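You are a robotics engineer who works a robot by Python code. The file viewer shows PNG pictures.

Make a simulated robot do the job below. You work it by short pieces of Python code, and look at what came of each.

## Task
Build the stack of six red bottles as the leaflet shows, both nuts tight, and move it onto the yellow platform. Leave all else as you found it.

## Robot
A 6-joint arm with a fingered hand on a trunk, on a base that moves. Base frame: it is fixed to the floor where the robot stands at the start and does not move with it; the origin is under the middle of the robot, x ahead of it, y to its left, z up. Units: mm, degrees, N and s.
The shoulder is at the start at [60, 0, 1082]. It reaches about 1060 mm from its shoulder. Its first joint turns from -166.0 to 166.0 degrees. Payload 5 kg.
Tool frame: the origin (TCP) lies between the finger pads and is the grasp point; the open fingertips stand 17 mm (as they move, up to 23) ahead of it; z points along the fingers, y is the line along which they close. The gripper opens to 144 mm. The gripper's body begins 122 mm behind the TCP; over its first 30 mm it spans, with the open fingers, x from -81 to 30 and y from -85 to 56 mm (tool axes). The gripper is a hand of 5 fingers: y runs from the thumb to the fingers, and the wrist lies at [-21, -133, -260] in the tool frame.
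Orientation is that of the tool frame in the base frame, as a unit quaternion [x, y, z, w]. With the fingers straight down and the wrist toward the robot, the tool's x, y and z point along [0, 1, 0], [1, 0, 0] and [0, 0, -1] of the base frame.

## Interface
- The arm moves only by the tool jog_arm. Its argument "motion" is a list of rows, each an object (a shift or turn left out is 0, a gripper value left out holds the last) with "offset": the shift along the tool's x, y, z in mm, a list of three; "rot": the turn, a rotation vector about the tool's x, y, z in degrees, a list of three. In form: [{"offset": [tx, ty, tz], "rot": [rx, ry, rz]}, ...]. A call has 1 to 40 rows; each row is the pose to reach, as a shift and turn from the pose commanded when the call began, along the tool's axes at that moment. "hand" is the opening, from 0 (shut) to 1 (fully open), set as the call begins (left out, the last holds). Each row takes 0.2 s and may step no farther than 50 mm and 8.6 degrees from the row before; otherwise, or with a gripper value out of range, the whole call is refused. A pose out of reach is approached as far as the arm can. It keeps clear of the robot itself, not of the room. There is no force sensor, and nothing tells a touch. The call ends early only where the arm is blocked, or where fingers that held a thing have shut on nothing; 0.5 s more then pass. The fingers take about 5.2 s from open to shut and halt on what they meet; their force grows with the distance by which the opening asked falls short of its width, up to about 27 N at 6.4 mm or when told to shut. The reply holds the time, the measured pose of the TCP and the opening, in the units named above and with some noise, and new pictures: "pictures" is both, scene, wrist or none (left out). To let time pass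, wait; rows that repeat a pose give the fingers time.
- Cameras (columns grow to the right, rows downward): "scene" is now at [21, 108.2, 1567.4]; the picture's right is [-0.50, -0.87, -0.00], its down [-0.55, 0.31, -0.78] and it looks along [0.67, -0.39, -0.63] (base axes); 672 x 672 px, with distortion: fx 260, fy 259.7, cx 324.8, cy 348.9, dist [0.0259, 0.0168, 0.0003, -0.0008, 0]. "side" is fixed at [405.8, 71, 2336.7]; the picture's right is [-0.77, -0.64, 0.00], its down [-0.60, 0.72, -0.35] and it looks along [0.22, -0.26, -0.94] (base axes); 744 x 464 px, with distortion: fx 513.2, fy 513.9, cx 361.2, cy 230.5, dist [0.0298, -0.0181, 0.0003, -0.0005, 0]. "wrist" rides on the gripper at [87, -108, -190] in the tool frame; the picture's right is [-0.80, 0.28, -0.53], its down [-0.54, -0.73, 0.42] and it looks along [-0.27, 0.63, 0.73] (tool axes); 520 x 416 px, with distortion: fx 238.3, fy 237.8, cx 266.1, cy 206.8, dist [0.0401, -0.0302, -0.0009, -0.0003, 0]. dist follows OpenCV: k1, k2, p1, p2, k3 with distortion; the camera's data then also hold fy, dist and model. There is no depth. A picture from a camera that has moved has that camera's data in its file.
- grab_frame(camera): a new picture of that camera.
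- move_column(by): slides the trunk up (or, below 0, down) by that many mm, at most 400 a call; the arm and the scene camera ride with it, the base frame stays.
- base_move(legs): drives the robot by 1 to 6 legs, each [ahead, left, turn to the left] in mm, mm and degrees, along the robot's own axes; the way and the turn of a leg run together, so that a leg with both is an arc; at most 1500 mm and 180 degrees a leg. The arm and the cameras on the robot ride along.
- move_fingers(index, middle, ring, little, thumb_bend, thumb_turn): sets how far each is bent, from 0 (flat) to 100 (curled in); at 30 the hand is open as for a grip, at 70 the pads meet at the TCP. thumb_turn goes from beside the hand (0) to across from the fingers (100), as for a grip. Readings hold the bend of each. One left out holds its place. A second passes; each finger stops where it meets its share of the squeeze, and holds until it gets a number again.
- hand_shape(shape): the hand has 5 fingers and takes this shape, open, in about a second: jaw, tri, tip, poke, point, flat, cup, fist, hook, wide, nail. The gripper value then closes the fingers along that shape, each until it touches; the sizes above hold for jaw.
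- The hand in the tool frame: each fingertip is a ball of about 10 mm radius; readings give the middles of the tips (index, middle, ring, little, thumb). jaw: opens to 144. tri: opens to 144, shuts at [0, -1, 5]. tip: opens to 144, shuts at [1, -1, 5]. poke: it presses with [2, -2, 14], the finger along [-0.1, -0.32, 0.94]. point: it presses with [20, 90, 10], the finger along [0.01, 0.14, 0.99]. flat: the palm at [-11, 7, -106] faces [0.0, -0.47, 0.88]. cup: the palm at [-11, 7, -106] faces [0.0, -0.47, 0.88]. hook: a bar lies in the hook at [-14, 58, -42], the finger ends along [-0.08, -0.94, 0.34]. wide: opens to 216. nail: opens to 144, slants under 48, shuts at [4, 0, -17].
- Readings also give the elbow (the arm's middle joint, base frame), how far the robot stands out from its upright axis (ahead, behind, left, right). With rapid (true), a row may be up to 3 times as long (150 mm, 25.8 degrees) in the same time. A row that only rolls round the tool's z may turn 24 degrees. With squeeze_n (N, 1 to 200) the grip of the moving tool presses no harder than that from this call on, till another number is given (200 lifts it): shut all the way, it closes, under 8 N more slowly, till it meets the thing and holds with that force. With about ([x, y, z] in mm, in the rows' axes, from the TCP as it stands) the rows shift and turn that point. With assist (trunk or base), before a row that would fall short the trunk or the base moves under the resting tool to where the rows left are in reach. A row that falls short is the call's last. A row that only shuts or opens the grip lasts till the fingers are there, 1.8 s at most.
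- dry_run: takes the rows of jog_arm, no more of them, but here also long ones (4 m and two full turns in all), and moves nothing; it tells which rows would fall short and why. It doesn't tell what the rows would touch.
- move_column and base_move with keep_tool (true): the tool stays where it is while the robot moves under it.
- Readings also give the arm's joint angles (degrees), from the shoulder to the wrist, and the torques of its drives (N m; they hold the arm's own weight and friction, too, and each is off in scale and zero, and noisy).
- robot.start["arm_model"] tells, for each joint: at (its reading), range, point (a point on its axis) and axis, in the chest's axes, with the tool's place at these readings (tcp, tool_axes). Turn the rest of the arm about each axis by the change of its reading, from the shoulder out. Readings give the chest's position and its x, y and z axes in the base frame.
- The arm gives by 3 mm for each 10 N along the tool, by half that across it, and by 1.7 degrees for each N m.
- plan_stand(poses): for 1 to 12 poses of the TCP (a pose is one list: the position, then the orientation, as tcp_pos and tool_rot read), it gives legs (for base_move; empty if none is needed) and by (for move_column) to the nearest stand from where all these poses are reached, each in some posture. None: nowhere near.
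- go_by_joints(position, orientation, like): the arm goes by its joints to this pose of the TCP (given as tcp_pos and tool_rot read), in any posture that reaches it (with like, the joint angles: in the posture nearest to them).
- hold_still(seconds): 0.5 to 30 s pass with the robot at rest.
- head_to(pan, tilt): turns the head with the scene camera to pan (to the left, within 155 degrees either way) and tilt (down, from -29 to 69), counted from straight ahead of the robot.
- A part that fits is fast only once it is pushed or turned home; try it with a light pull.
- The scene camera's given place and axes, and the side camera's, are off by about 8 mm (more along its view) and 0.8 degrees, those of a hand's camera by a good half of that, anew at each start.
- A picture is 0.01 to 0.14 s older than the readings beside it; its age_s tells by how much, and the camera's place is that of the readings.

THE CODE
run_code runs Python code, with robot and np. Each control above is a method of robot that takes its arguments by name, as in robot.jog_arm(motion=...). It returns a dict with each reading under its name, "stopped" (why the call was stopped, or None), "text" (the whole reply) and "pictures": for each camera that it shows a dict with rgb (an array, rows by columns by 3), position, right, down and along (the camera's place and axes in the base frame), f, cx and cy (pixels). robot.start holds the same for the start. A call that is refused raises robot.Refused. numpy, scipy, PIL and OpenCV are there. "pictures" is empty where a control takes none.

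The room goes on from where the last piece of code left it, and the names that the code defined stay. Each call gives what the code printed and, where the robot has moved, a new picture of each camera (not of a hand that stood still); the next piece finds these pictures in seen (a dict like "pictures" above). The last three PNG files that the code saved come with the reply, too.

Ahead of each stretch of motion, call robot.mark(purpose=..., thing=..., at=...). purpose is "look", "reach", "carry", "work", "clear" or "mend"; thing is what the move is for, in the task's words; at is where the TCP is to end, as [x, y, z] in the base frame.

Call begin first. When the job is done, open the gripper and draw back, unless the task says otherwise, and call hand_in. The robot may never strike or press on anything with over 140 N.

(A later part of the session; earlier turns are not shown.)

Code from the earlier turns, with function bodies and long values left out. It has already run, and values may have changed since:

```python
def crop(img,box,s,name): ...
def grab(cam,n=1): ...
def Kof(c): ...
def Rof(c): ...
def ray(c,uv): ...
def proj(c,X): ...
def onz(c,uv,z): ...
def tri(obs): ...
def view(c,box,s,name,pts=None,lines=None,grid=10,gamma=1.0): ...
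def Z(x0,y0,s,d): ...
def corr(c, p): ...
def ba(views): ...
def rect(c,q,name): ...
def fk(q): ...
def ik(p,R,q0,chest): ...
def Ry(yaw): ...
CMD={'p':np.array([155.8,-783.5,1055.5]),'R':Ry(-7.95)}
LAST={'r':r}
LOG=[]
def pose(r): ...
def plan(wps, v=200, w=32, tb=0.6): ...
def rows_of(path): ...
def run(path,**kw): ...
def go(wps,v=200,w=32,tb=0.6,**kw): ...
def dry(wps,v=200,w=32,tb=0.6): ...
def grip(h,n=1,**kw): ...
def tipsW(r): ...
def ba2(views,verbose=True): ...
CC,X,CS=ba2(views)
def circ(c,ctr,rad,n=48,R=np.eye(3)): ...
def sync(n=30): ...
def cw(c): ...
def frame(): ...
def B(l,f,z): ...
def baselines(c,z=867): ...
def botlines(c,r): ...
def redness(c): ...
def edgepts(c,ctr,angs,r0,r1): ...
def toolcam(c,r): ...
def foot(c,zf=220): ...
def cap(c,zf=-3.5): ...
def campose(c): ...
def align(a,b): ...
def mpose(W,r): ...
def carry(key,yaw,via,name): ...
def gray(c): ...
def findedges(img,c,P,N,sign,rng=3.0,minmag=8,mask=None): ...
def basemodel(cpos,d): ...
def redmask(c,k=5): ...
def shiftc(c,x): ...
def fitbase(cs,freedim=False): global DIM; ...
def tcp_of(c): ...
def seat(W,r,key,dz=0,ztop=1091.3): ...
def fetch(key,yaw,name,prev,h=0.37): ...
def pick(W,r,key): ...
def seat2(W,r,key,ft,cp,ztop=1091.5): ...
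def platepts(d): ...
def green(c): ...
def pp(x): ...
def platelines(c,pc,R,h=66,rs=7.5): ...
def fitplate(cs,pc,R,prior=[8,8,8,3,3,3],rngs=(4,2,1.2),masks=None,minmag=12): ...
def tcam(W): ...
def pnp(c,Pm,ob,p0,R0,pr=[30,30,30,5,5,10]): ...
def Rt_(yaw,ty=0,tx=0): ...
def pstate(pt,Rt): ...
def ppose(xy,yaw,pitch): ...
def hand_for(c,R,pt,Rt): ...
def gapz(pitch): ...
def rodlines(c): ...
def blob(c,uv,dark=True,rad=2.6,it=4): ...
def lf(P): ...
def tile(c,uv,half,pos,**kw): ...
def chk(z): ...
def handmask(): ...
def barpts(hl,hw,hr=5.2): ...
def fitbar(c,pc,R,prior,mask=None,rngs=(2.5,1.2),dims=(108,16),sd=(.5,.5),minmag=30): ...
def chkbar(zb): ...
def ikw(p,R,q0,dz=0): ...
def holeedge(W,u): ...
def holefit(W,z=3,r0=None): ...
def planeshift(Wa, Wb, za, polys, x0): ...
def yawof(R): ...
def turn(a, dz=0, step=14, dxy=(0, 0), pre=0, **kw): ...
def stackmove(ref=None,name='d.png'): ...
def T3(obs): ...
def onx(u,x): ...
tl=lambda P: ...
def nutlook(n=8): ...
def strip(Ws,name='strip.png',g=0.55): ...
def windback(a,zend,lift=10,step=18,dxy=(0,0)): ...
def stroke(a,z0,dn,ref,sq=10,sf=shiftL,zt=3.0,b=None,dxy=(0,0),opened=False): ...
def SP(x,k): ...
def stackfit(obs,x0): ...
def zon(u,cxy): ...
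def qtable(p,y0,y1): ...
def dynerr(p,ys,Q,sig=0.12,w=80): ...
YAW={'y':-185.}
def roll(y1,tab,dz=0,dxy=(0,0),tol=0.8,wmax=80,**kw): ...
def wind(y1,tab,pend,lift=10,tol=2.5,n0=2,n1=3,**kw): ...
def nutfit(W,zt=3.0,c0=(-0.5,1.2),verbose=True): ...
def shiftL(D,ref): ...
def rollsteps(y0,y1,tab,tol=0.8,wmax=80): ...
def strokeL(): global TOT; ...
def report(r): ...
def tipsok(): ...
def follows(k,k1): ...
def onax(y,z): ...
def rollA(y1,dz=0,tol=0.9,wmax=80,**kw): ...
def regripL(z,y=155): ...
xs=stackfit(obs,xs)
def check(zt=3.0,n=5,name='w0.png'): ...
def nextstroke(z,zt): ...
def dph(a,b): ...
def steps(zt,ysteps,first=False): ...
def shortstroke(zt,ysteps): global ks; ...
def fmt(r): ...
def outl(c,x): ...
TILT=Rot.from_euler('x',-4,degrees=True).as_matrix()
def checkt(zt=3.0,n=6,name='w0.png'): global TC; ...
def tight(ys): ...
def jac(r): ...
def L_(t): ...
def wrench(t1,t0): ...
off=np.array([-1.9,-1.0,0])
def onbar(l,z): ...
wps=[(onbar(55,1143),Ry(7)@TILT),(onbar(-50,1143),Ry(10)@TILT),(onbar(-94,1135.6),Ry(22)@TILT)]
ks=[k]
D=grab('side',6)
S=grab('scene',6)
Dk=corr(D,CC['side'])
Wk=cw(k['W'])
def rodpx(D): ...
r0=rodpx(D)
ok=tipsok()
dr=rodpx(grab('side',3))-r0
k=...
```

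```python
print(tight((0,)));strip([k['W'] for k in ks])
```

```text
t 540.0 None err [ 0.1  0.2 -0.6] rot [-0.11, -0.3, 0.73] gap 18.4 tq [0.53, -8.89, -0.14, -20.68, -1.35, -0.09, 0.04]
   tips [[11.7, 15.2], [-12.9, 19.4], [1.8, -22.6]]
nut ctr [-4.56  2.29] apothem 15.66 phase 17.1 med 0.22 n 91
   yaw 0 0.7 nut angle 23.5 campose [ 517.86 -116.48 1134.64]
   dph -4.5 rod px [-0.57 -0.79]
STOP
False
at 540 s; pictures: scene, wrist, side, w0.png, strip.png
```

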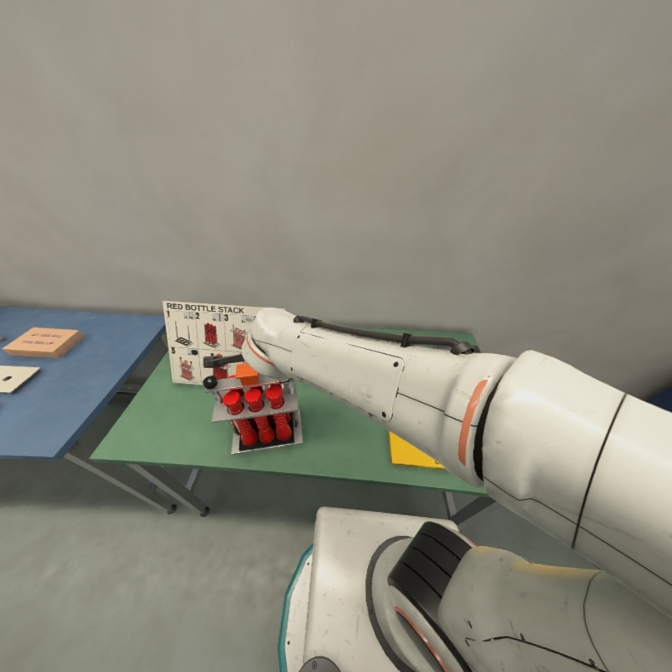

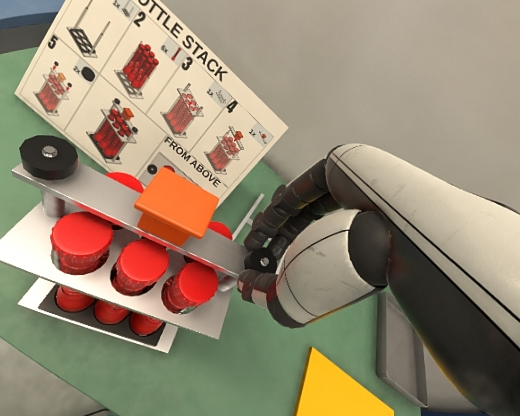

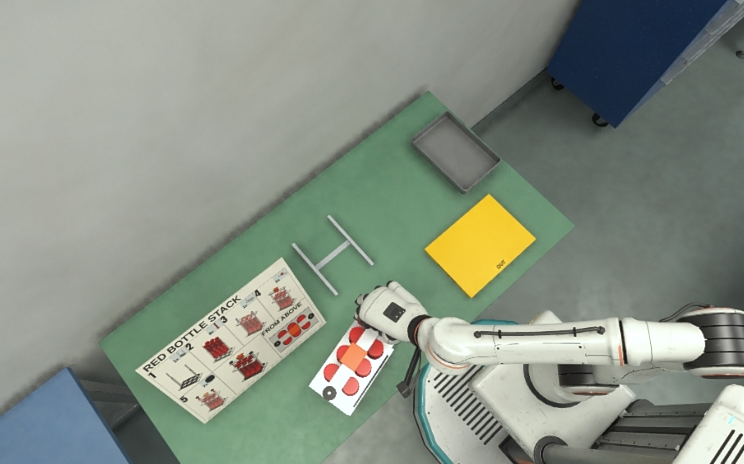

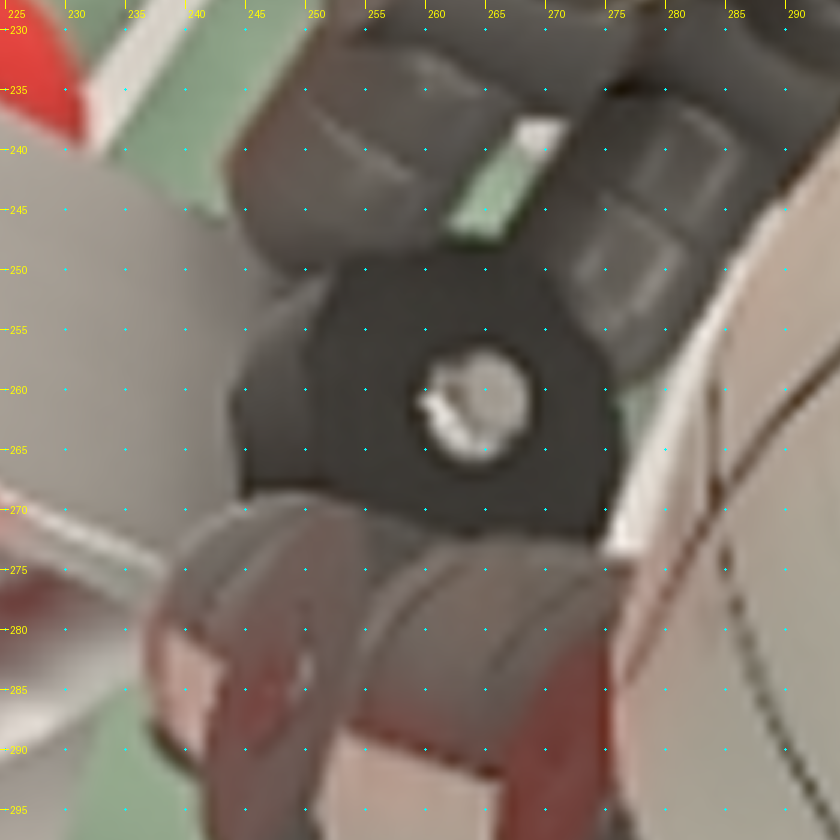

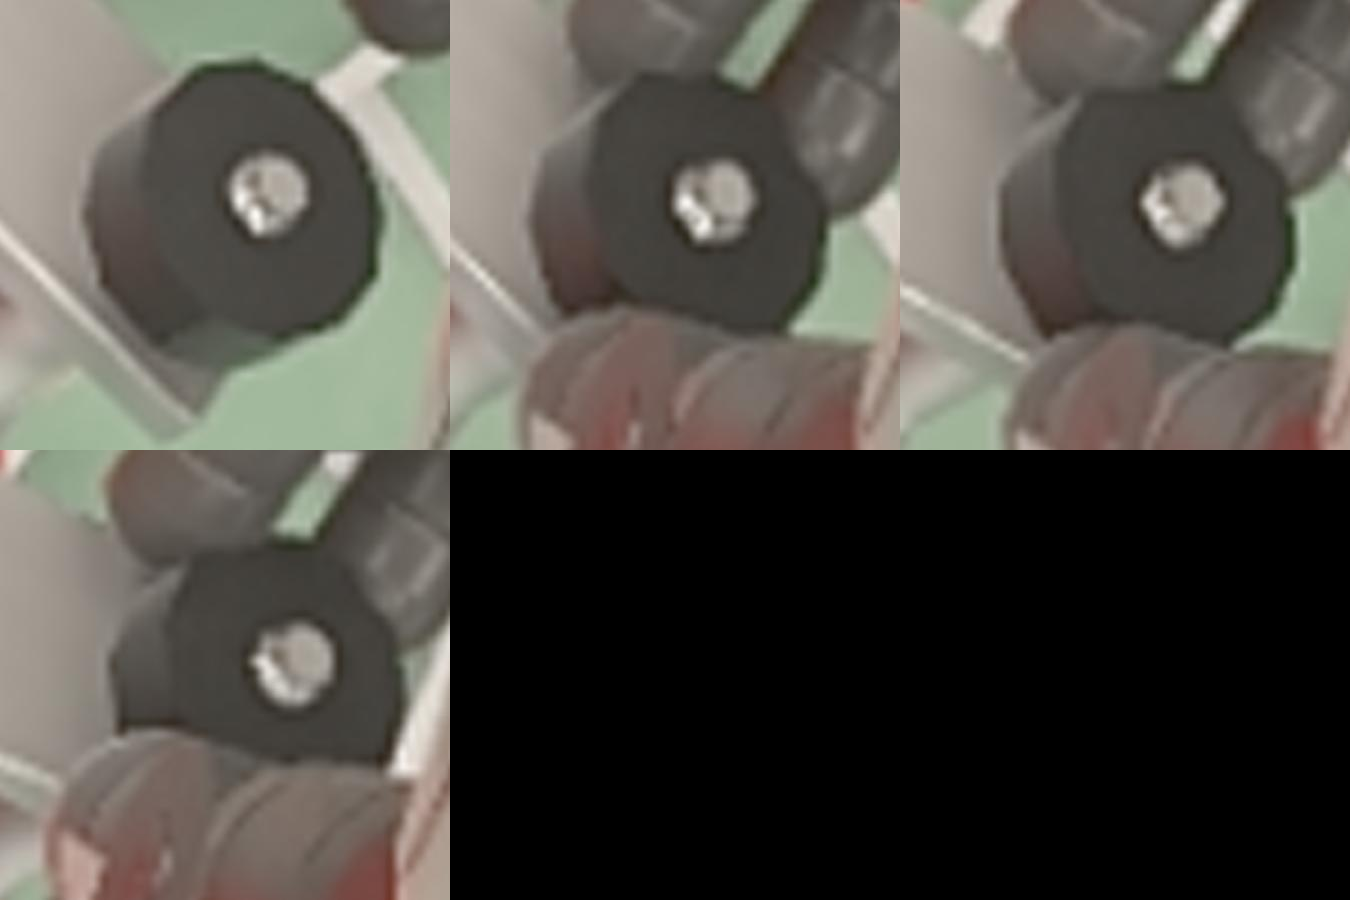

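```python
robot.mark(purpose='clear',thing='right nut',at=CMD['p'].round(1).tolist())
grip(0.42,1);tipsok()
k=checkt(3.0,8);D=grab('side',8);S=grab('scene',8);W=k['W'];print(rodpx(D)-r0)
wrench(540.0,LAST['r']['time_s'])
Dk=corr(D,CC['side']);Sk=corr(S,CC['scene']);Wk=cw(W)
view(Dk,(290,320,400,420),9,'a.png',lines=outl(Dk,xs))
view(Sk,(190,350,320,470),8,'b.png',lines=outl(Sk,xs))
view(Wk,(110,150,250,270),8,'c.png',lines=outl(Wk,xs))
for p,R,r in LOG:
    if r['time_s']<242: print(round(yawof(R)),r['shape'],fmt(r))
```

```text
t 541.7 None err [ 0.8 -1.9 -0.6] rot [-0.08, -0.46, 0.08] gap 60.1 tq [-0.23, -8.96, -0.21, -23.27, -1.61, -1.73, -0.07]
   tips [[12.8, 41.1], [-11.9, 40.2], [0.4, -41.9]]
nut ctr [-3.15  3.01] apothem 15.66 phase 13.9 med 0.11 n 117
   yaw 0 0.1 nut angle 21.0 campose [ 518.51 -119.38 1134.54]
[-0.71 -0.97]
540.0 541.7 F [-3.9 -4.8 -0.5] Mz 0.48 +- 0.08 res [-0.27 -0.08  0.27 -0.14  0.02  0.01]
at 542 s; pictures: scene, wrist, side, a.png, b.png, c.png
```

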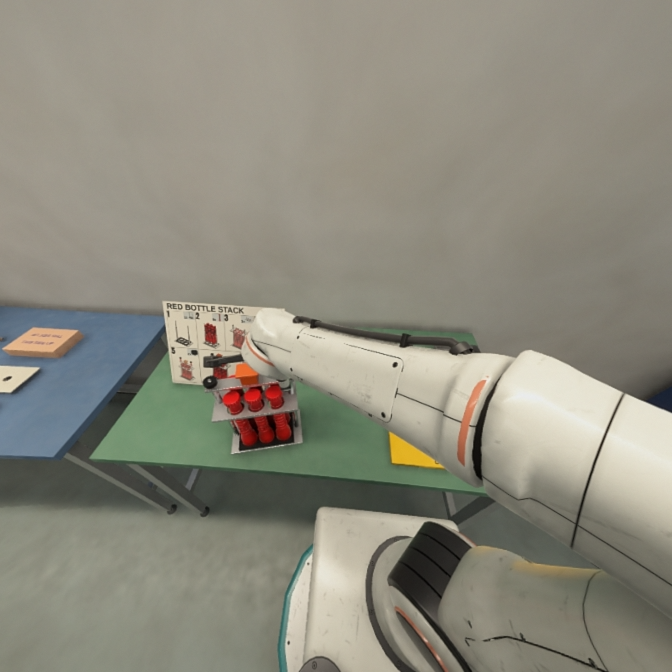

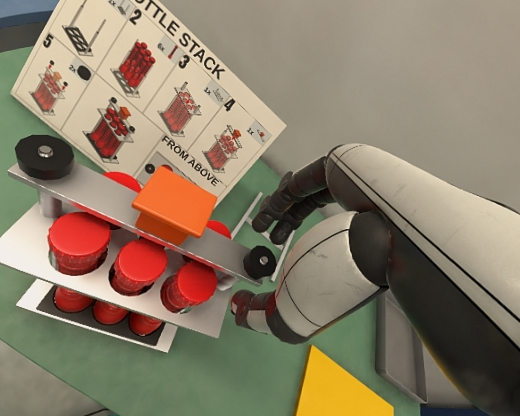

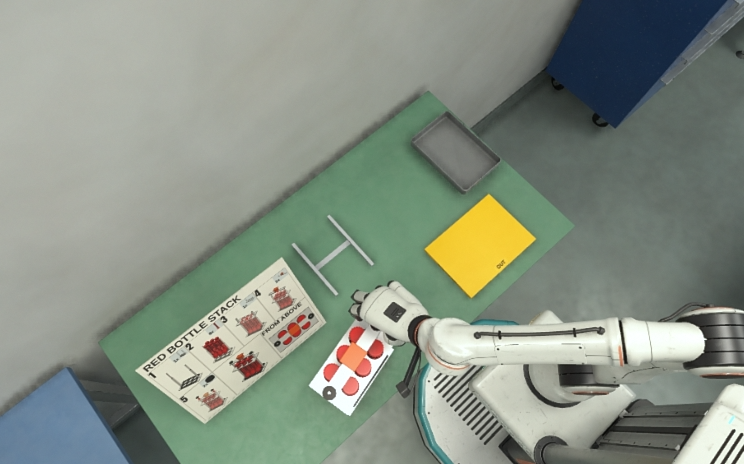

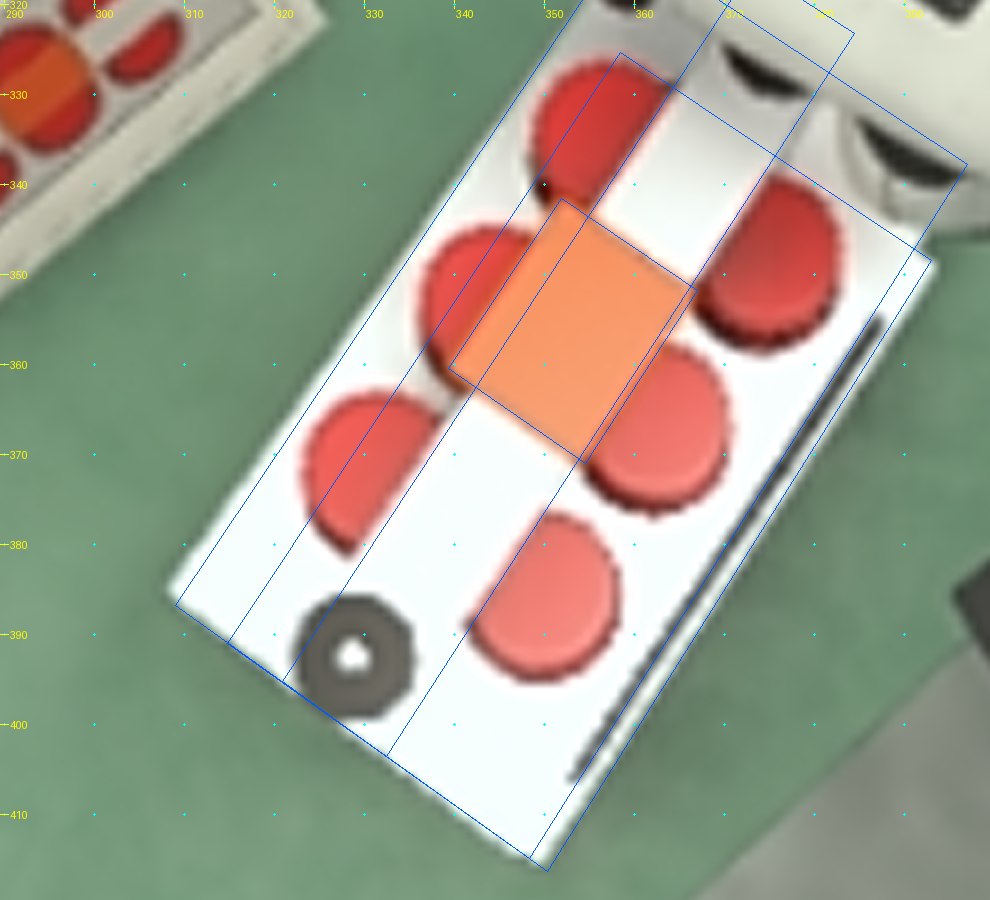

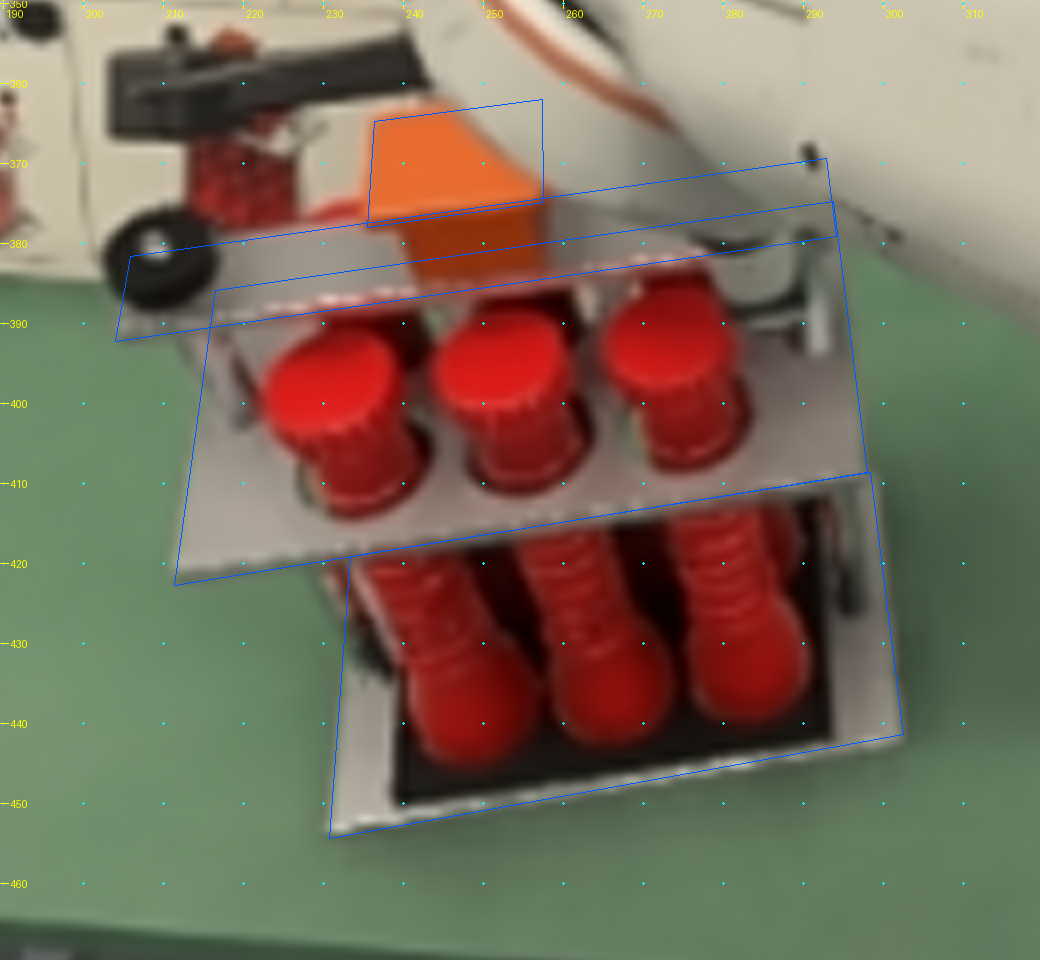

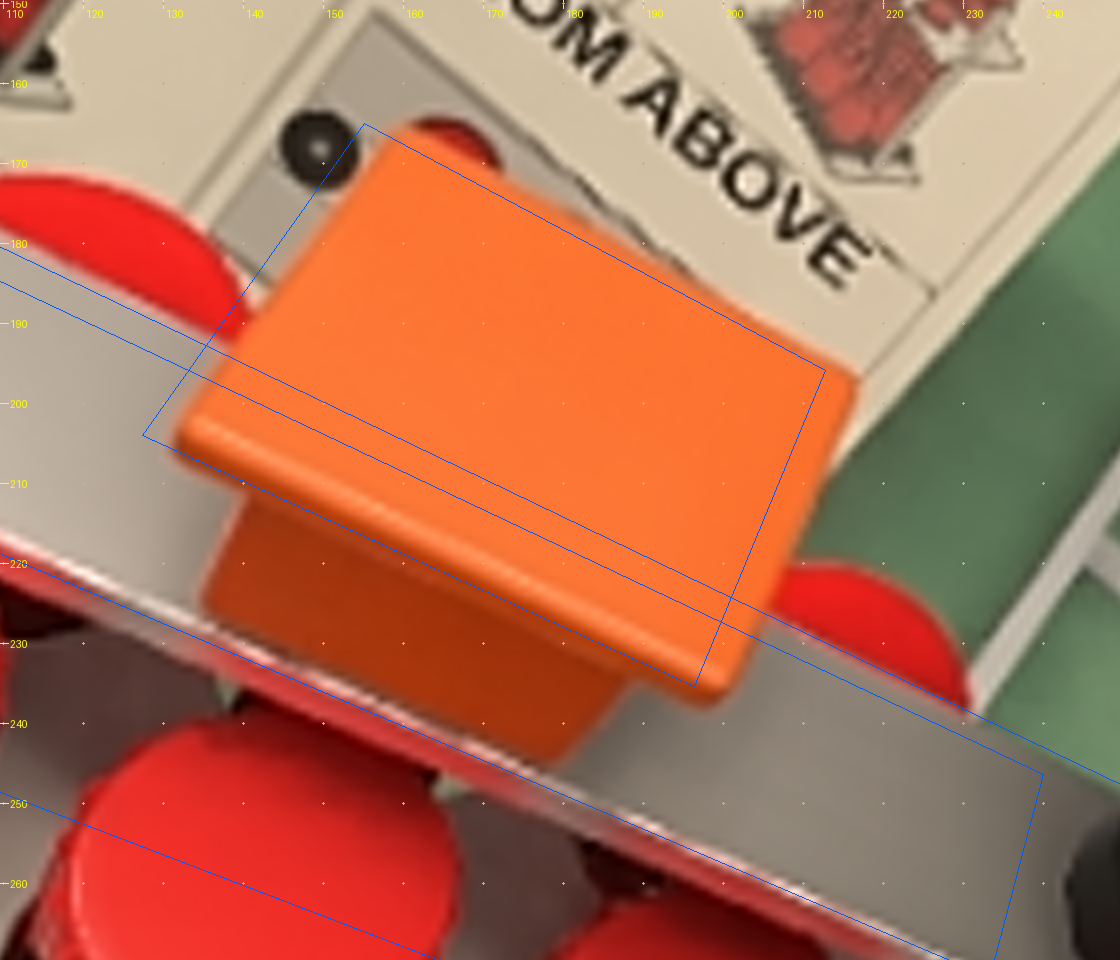

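```python
hc=np.array([onz(Wk,uv,1159.5) for uv in [(132,202.3),(158.8,165.2),(216.8,196.5),(199,235)]]);print(hc,hc.mean(0))
hd=np.array([onz(Dk,uv,1159.5) for uv in [(353.8,370.5),(339.2,360.3),(351.8,341.3),(366.5,351.7)]]);print(hd,hd.mean(0))
print('stem',onz(Wk,(134.6,224.8),1118.7),onz(Wk,(178.6,245.8),1118.7))
rl=onz(Dk,rodpx(D),1136.7);print('rodL side',rl,'wrist',onz(Wk,blob(W,(46,150),dark=False,rad=6),1135),'rodR',onz(Wk,blob(W,(263.5,260),dark=False,rad=6),1135))
view(Dk,(410,180,550,310),7,'a.png',lines=[proj(Dk,np.array([(581,-427,860),(541,-705,860),(343,-676,860),(384,-399,860),(581,-427,860)]))])
q=np.array(LAST['r']['joint angles'])
for f in np.linspace(0,1,11):
    p=np.array([508,-24,1172])*(1-f)+np.array([462,-552,1172])*f
    o=ikw(p,Ry(6.3-14.5*f),q,90);print(f,o);q=o[0] if isinstance(o,tuple) else o
```

```text
[[ 487.7    -2.33 1159.5 ]
 [ 527.6     2.21 1159.5 ]
 [ 533.83  -48.86 1159.5 ]
 [ 492.48  -52.33 1159.5 ]] [ 510.4   -25.33 1159.5 ]
[[ 486.71   -0.82 1159.5 ]
 [ 525.91    3.93 1159.5 ]
 [ 532.09  -45.94 1159.5 ]
 [ 491.88  -50.23 1159.5 ]] [ 509.15  -23.26 1159.5 ]
stem [ 494.18   -7.9  1118.7 ] [ 497.15  -46.66 1118.7 ]
rodL side [ 499.7    69.72 1136.7 ] wrist [ 498.26   65.91 1135.  ] rodR [ 517.42 -119.38 1135.  ]
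0.0 (array([-54.89,  -7.84,   0.  , 116.62, -47.06,  54.07,  44.  ]), np.float64(1.0421823056349914e-12))
0.1 (array([-50.04, -14.2 ,   0.  , 122.52, -44.77,  52.51,  40.3 ]), np.float64(9.092641501607213e-09))
0.2 (array([-44.05, -20.25,   0.  , 127.57, -41.37,  51.02,  34.64]), np.float64(2.0569364816170955e-13))
0.30000000000000004 (array([-36.65, -25.79,   0.  , 131.71, -36.53,  49.58,  26.68]), np.float64(2.859760087972115e-13))
0.4 (array([-27.65, -30.46,   0.  , 134.86, -29.94,  48.24,  16.06]), np.float64(5.498088694370211e-13))
0.5 (array([-17.08, -33.78,   0.  , 136.93, -21.56,  47.27,   2.74]), np.float64(1.4716288749161624e-11))
0.6000000000000001 (array([ -5.36, -35.32,   0.  , 137.84, -12.02,  47.09, -12.67]), np.float64(2.8995260207823983e-12))
0.7000000000000001 (array([  6.63, -34.82,   0.  , 137.55,  -2.64,  47.92, -28.62]), np.float64(4.543297679630614e-12))
0.8 (array([ 17.87, -32.37,   0.  , 136.08,   5.28,  49.55, -43.32]), np.float64(8.352535870487099e-13))
0.9 (array([ 27.7 , -28.34,   0.  , 133.49,  11.19,  51.51, -55.65]), np.float64(1.60382277440569e-13))
1.0 (array([ 35.89, -23.21,   0.  , 129.87,  15.24,  53.43, -65.35]), np.float64(2.834539005240881e-13))
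at 542 s; pictures: a.png
```

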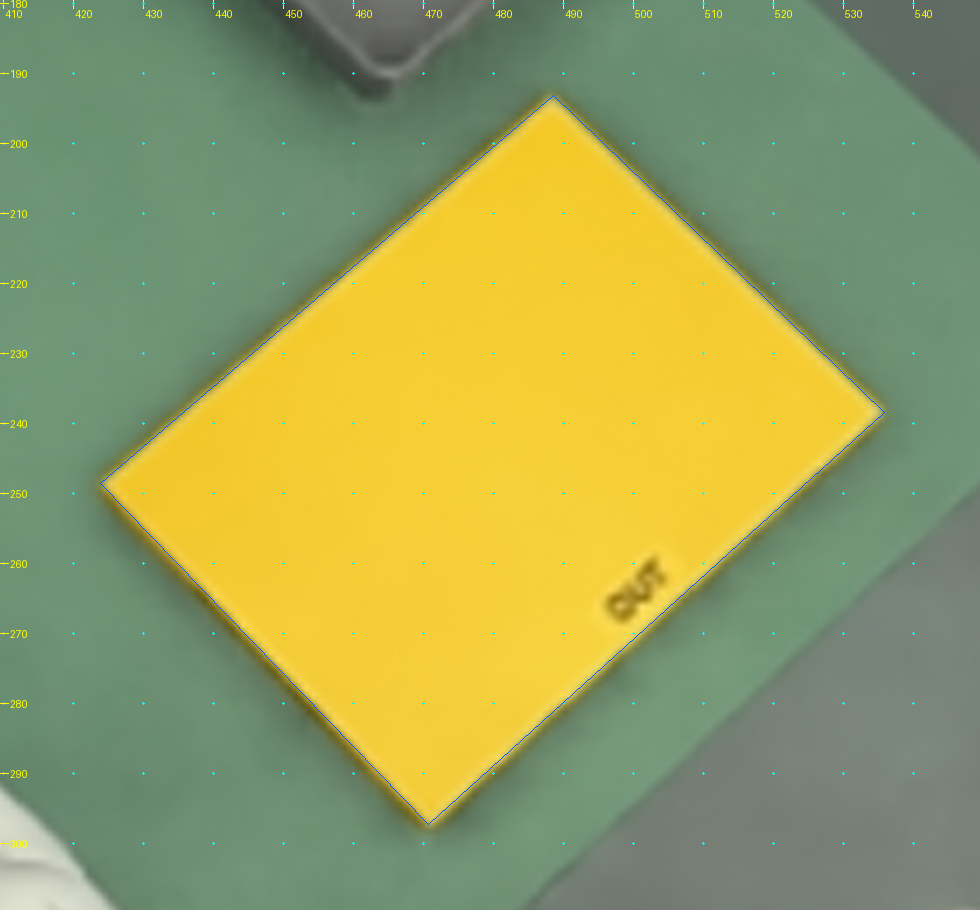

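```python
pg=np.array([507.2,-24.9,1138.5]);yg=6.1
robot.mark(purpose='reach',thing='stack',at=pg.tolist())
go([((512.3,-70,1139),Ry(yg)),(pg,Ry(yg))],v=100,w=20);YAW['y']=yg
W=grab('wrist',8);Wk=cw(W);cp,cR=campose(W);print(cp,yawof(cR))
xs=np.array([509.2,-23.3,849.15,6.2,0,0.1])
view(Wk,(120,160,400,380),4,'c.png',lines=outl(Wk,xs))
view(Wk,(215,205,335,315),9,'a.png',lines=outl(Wk,xs)[3:],grid=5)
```

```text
t 543.8 None err [-0.1 -1.  -2. ] rot [-0.22, -0.42, 0.22] gap 60.1 tq [0.37, -11.77, -0.42, -23.31, -1.49, -1.88, -0.17]
[ 506.64  -25.65 1137.78] 6.353096816563974
at 544 s; pictures: scene, wrist, side, c.png, a.png
```

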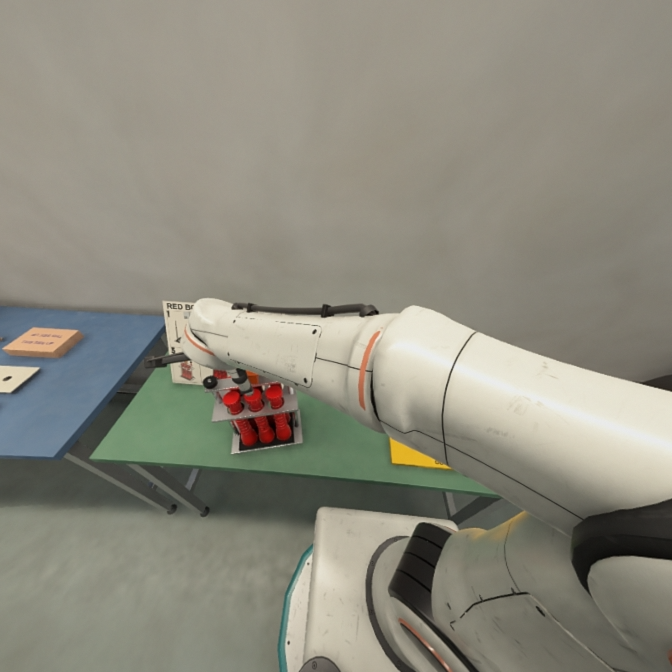

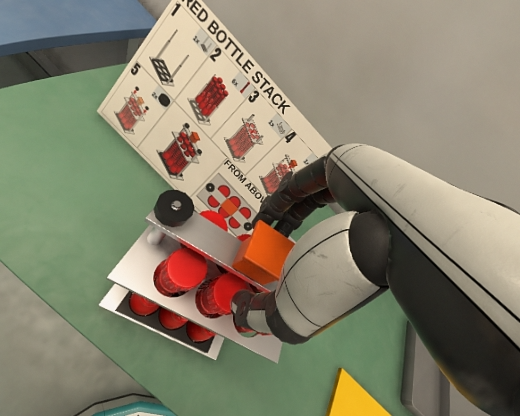

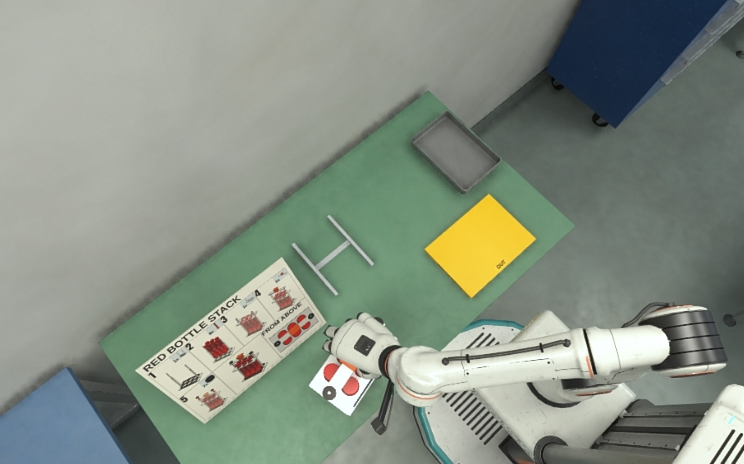

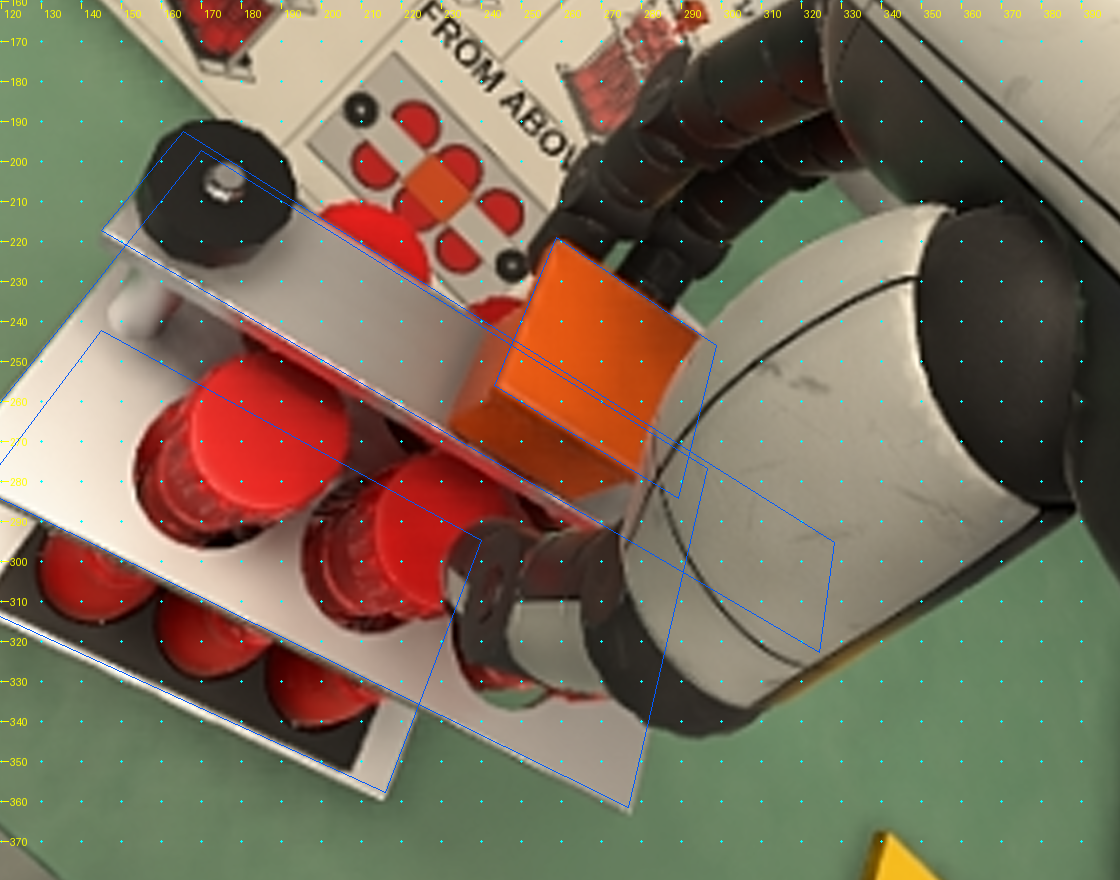

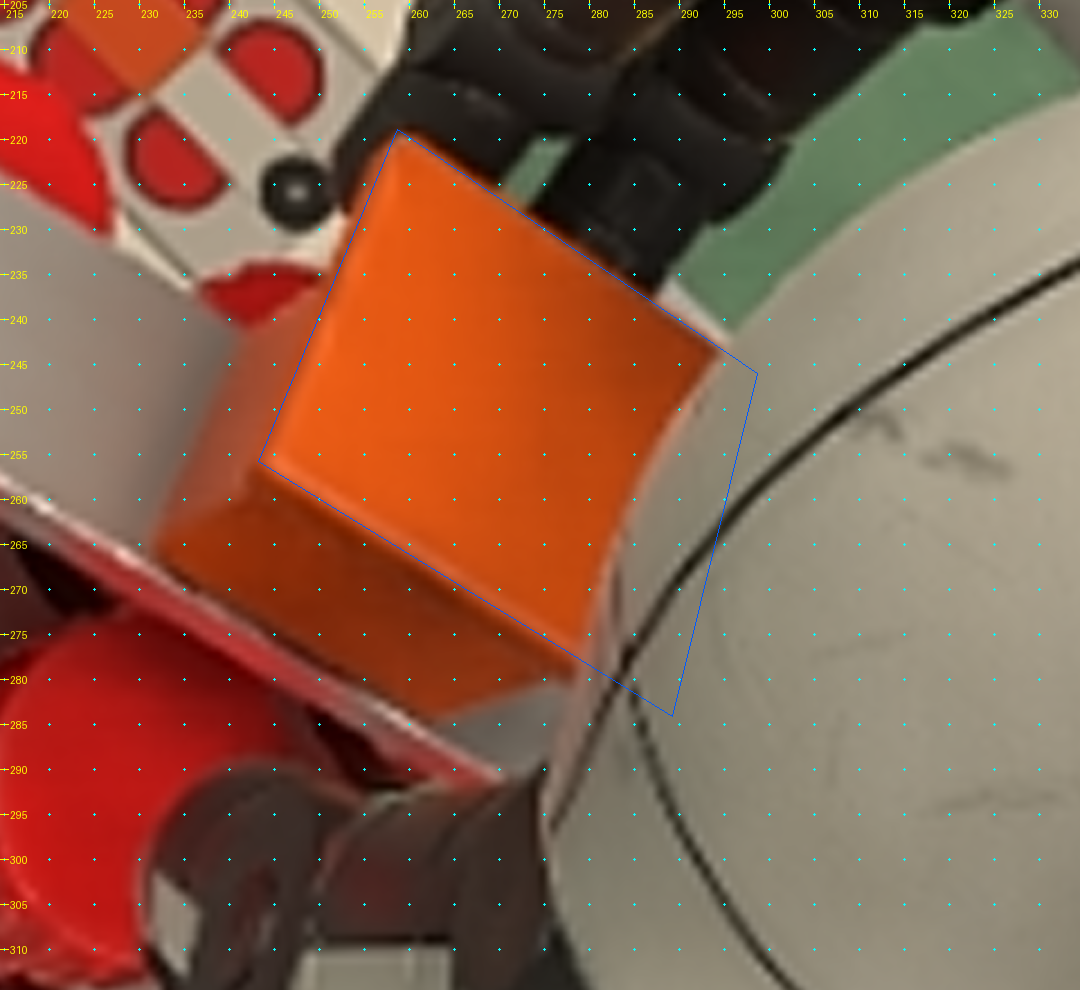

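```python
pg=pg+[1.3,1.2,0]
run([(pg,Ry(yg))]*3,hand=0.0,squeeze_n=200);print(LAST['r']['fingertips'],LAST['r']['bend'])
W=grab('wrist',8);Wk=cw(W);cp,cR=campose(W);print(cp,yawof(cR));Wg=W;rg=LAST['r']
D3=grab('side',4);print(rodpx(D3)-rodpx(D))
S=grab('scene',8);Sk=corr(S,CC['scene']);view(Sk,(190,350,320,470),8,'b.png',lines=outl(Sk,xs))
view(Wk,(215,205,335,315),9,'a.png',lines=outl(Wk,xs)[3:],grid=5,gamma=.7)
```

```text
t 544.9 None err [ 1.6 -0.6  0.3] rot [-0.22, -0.42, 0.22] gap 26.2 tq [-0.47, -11.71, -0.21, -22.34, -1.27, -1.52, -0.08]
[[12.7, 23.5, 7.2], [-12.2, 24.7, 6.2], [-34.5, -10.0, -79.3], [-51.1, -12.1, -88.1], [0.1, -26.4, 5.0]] [62.0, 62.0, 95.0, 96.0, 62.0, 100.0]
[ 509.35  -25.11 1138.54] 6.328676297590321
[-0.01  0.01]
at 545 s; pictures: scene, wrist, side, b.png, a.png
```

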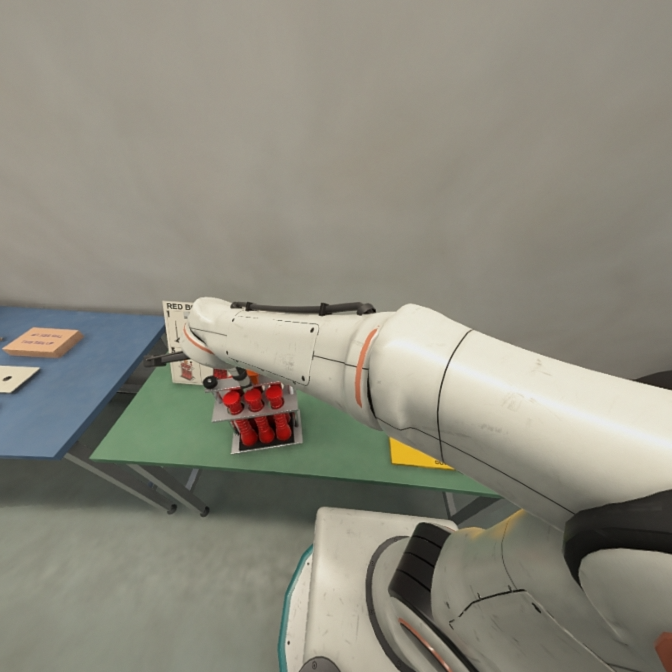

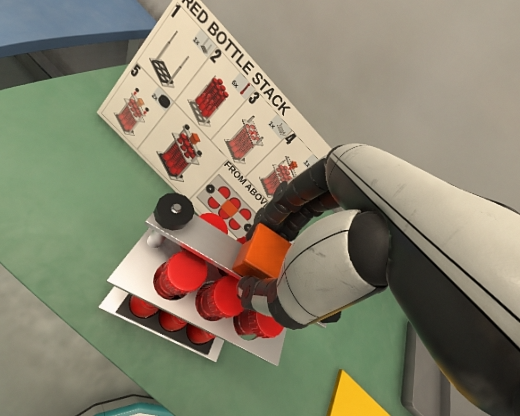

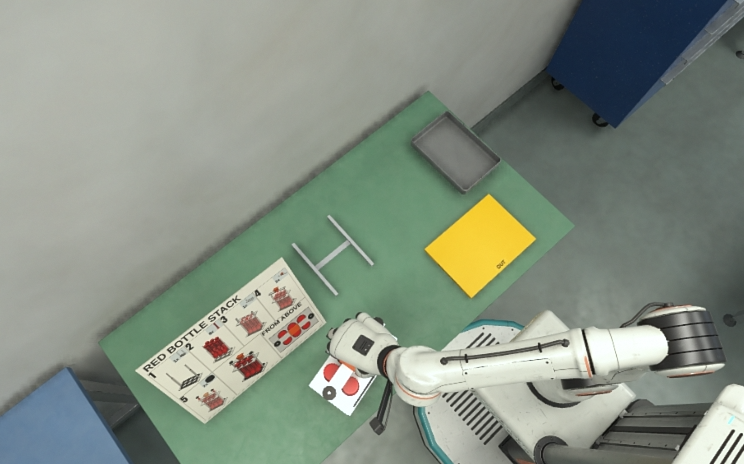

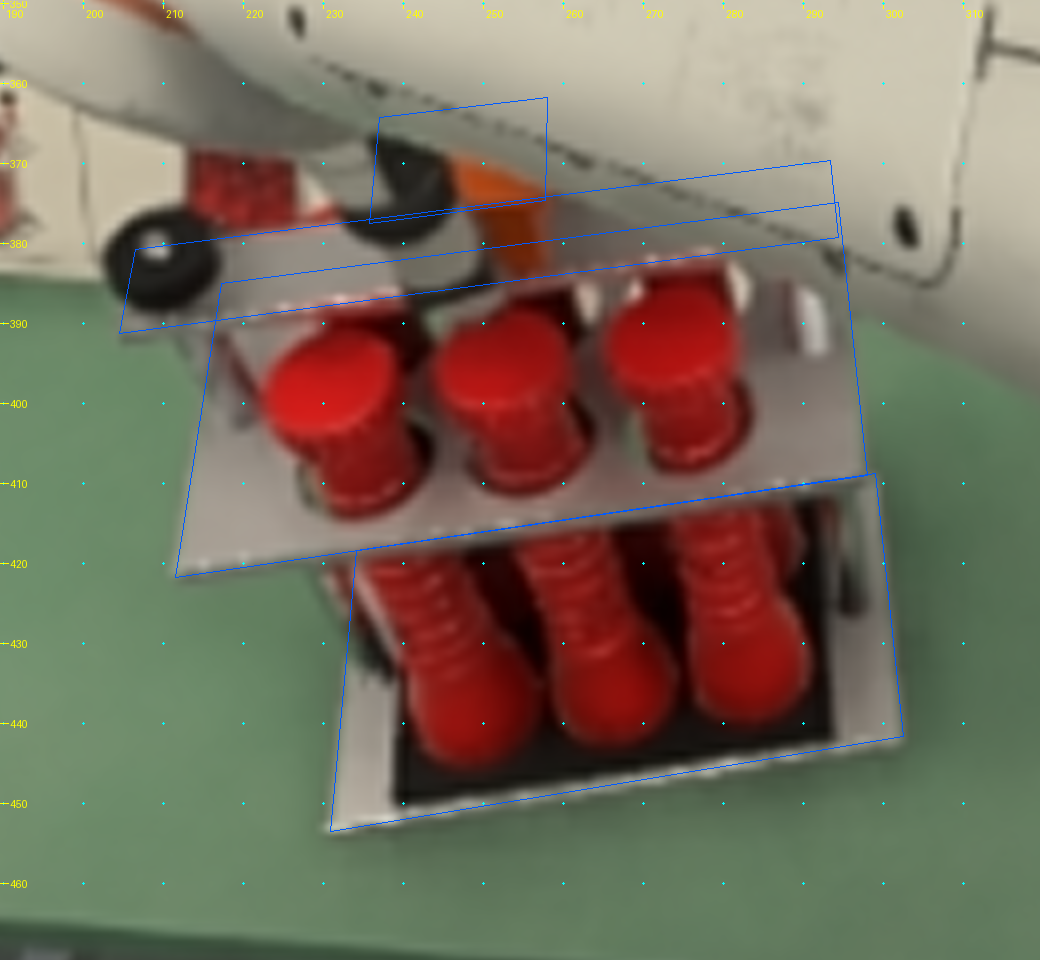

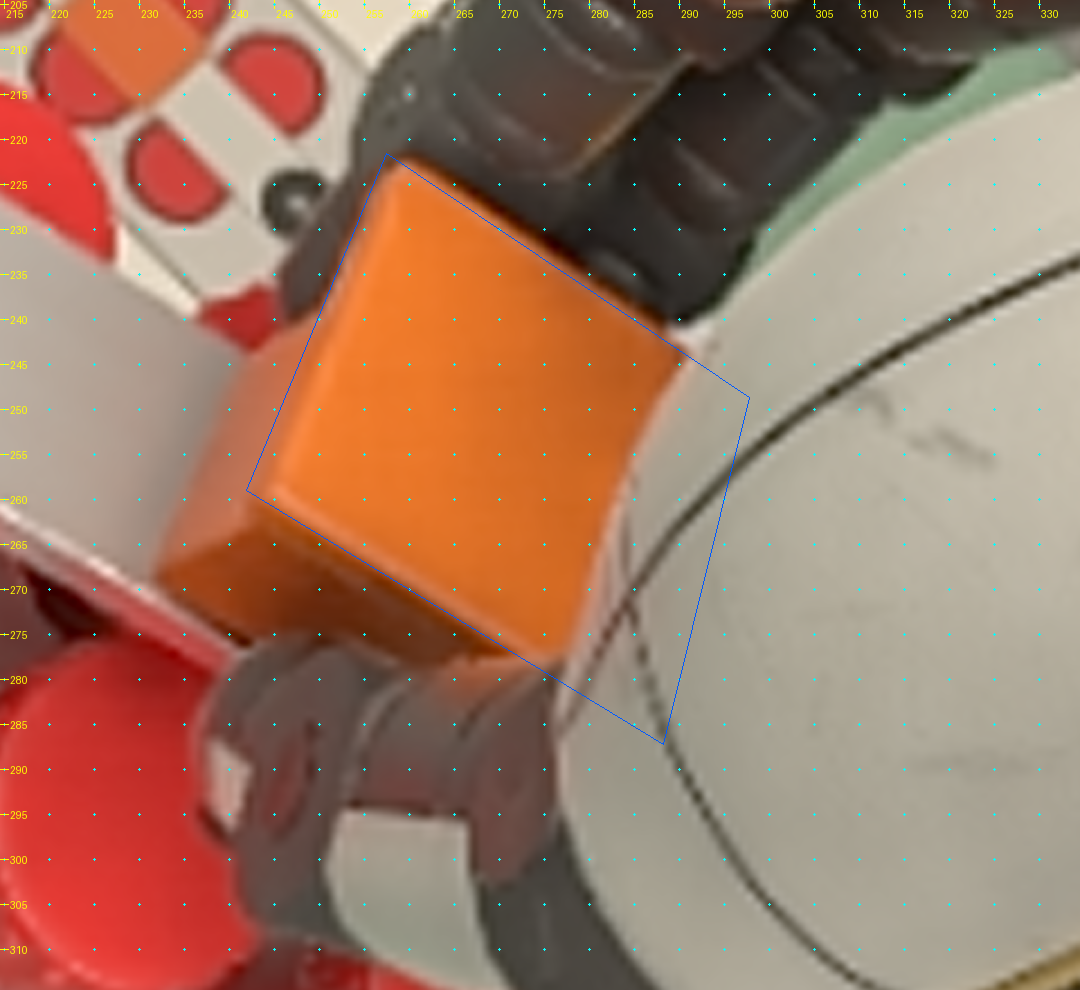

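```python
r=robot.grab_frame(camera='wrist');print(r['text'][:500])
Wg=grab('wrist',8);cpg,cRg=campose(Wg)
robot.mark(purpose='carry',thing='stack',at=[462,-552,1150])
go([(pg+[0,0,20],None)],v=22,tb=0.6);print(LAST['r']['fingertips'],LAST['r']['bend'])
W=grab('wrist',8);Wk=cw(W);cp,cR=campose(W);print(cpg,cp,yawof(cR))
S=grab('scene',8);Sk=corr(S,CC['scene']);view(Sk,(190,350,320,470),8,'b.png',lines=outl(Sk,xs))
view(W,(90,180,330,380),5,'c.png',lines=outl(cw(Wg),xs))
view(Wg,(90,180,330,380),5,'a.png',lines=outl(cw(Wg),xs))
wrench(LAST['r']['time_s'],544.9)
```

```text
taken
t 546.7 None err [ 1.  -1.7 -1.4] rot [-0.14, -0.33, 0.22] gap 20.9 tq [-0.37, -18.87, -0.07, -37.36, -2.84, -4.03, 0.06]
[[13.6, 21.0, 6.9], [-11.9, 21.1, 5.6], [-34.5, -6.8, -93.3], [-52.1, -8.2, -99.7], [0.4, -24.2, 3.9]] [63.0, 64.0, 100.0, 100.0, 63.0, 100.0]
[ 509.35  -25.11 1138.54] [ 509.38  -25.3  1156.42] 6.251246281268273
546.7 544.9 F [  2.5   5.  -18.5] Mz -0.34 +- 0.08 res [ 0.2   2.36 -3.48  0.22  0.42 -0.03]
at 547 s; pictures: scene, wrist, side, b.png, c.png, a.png
```

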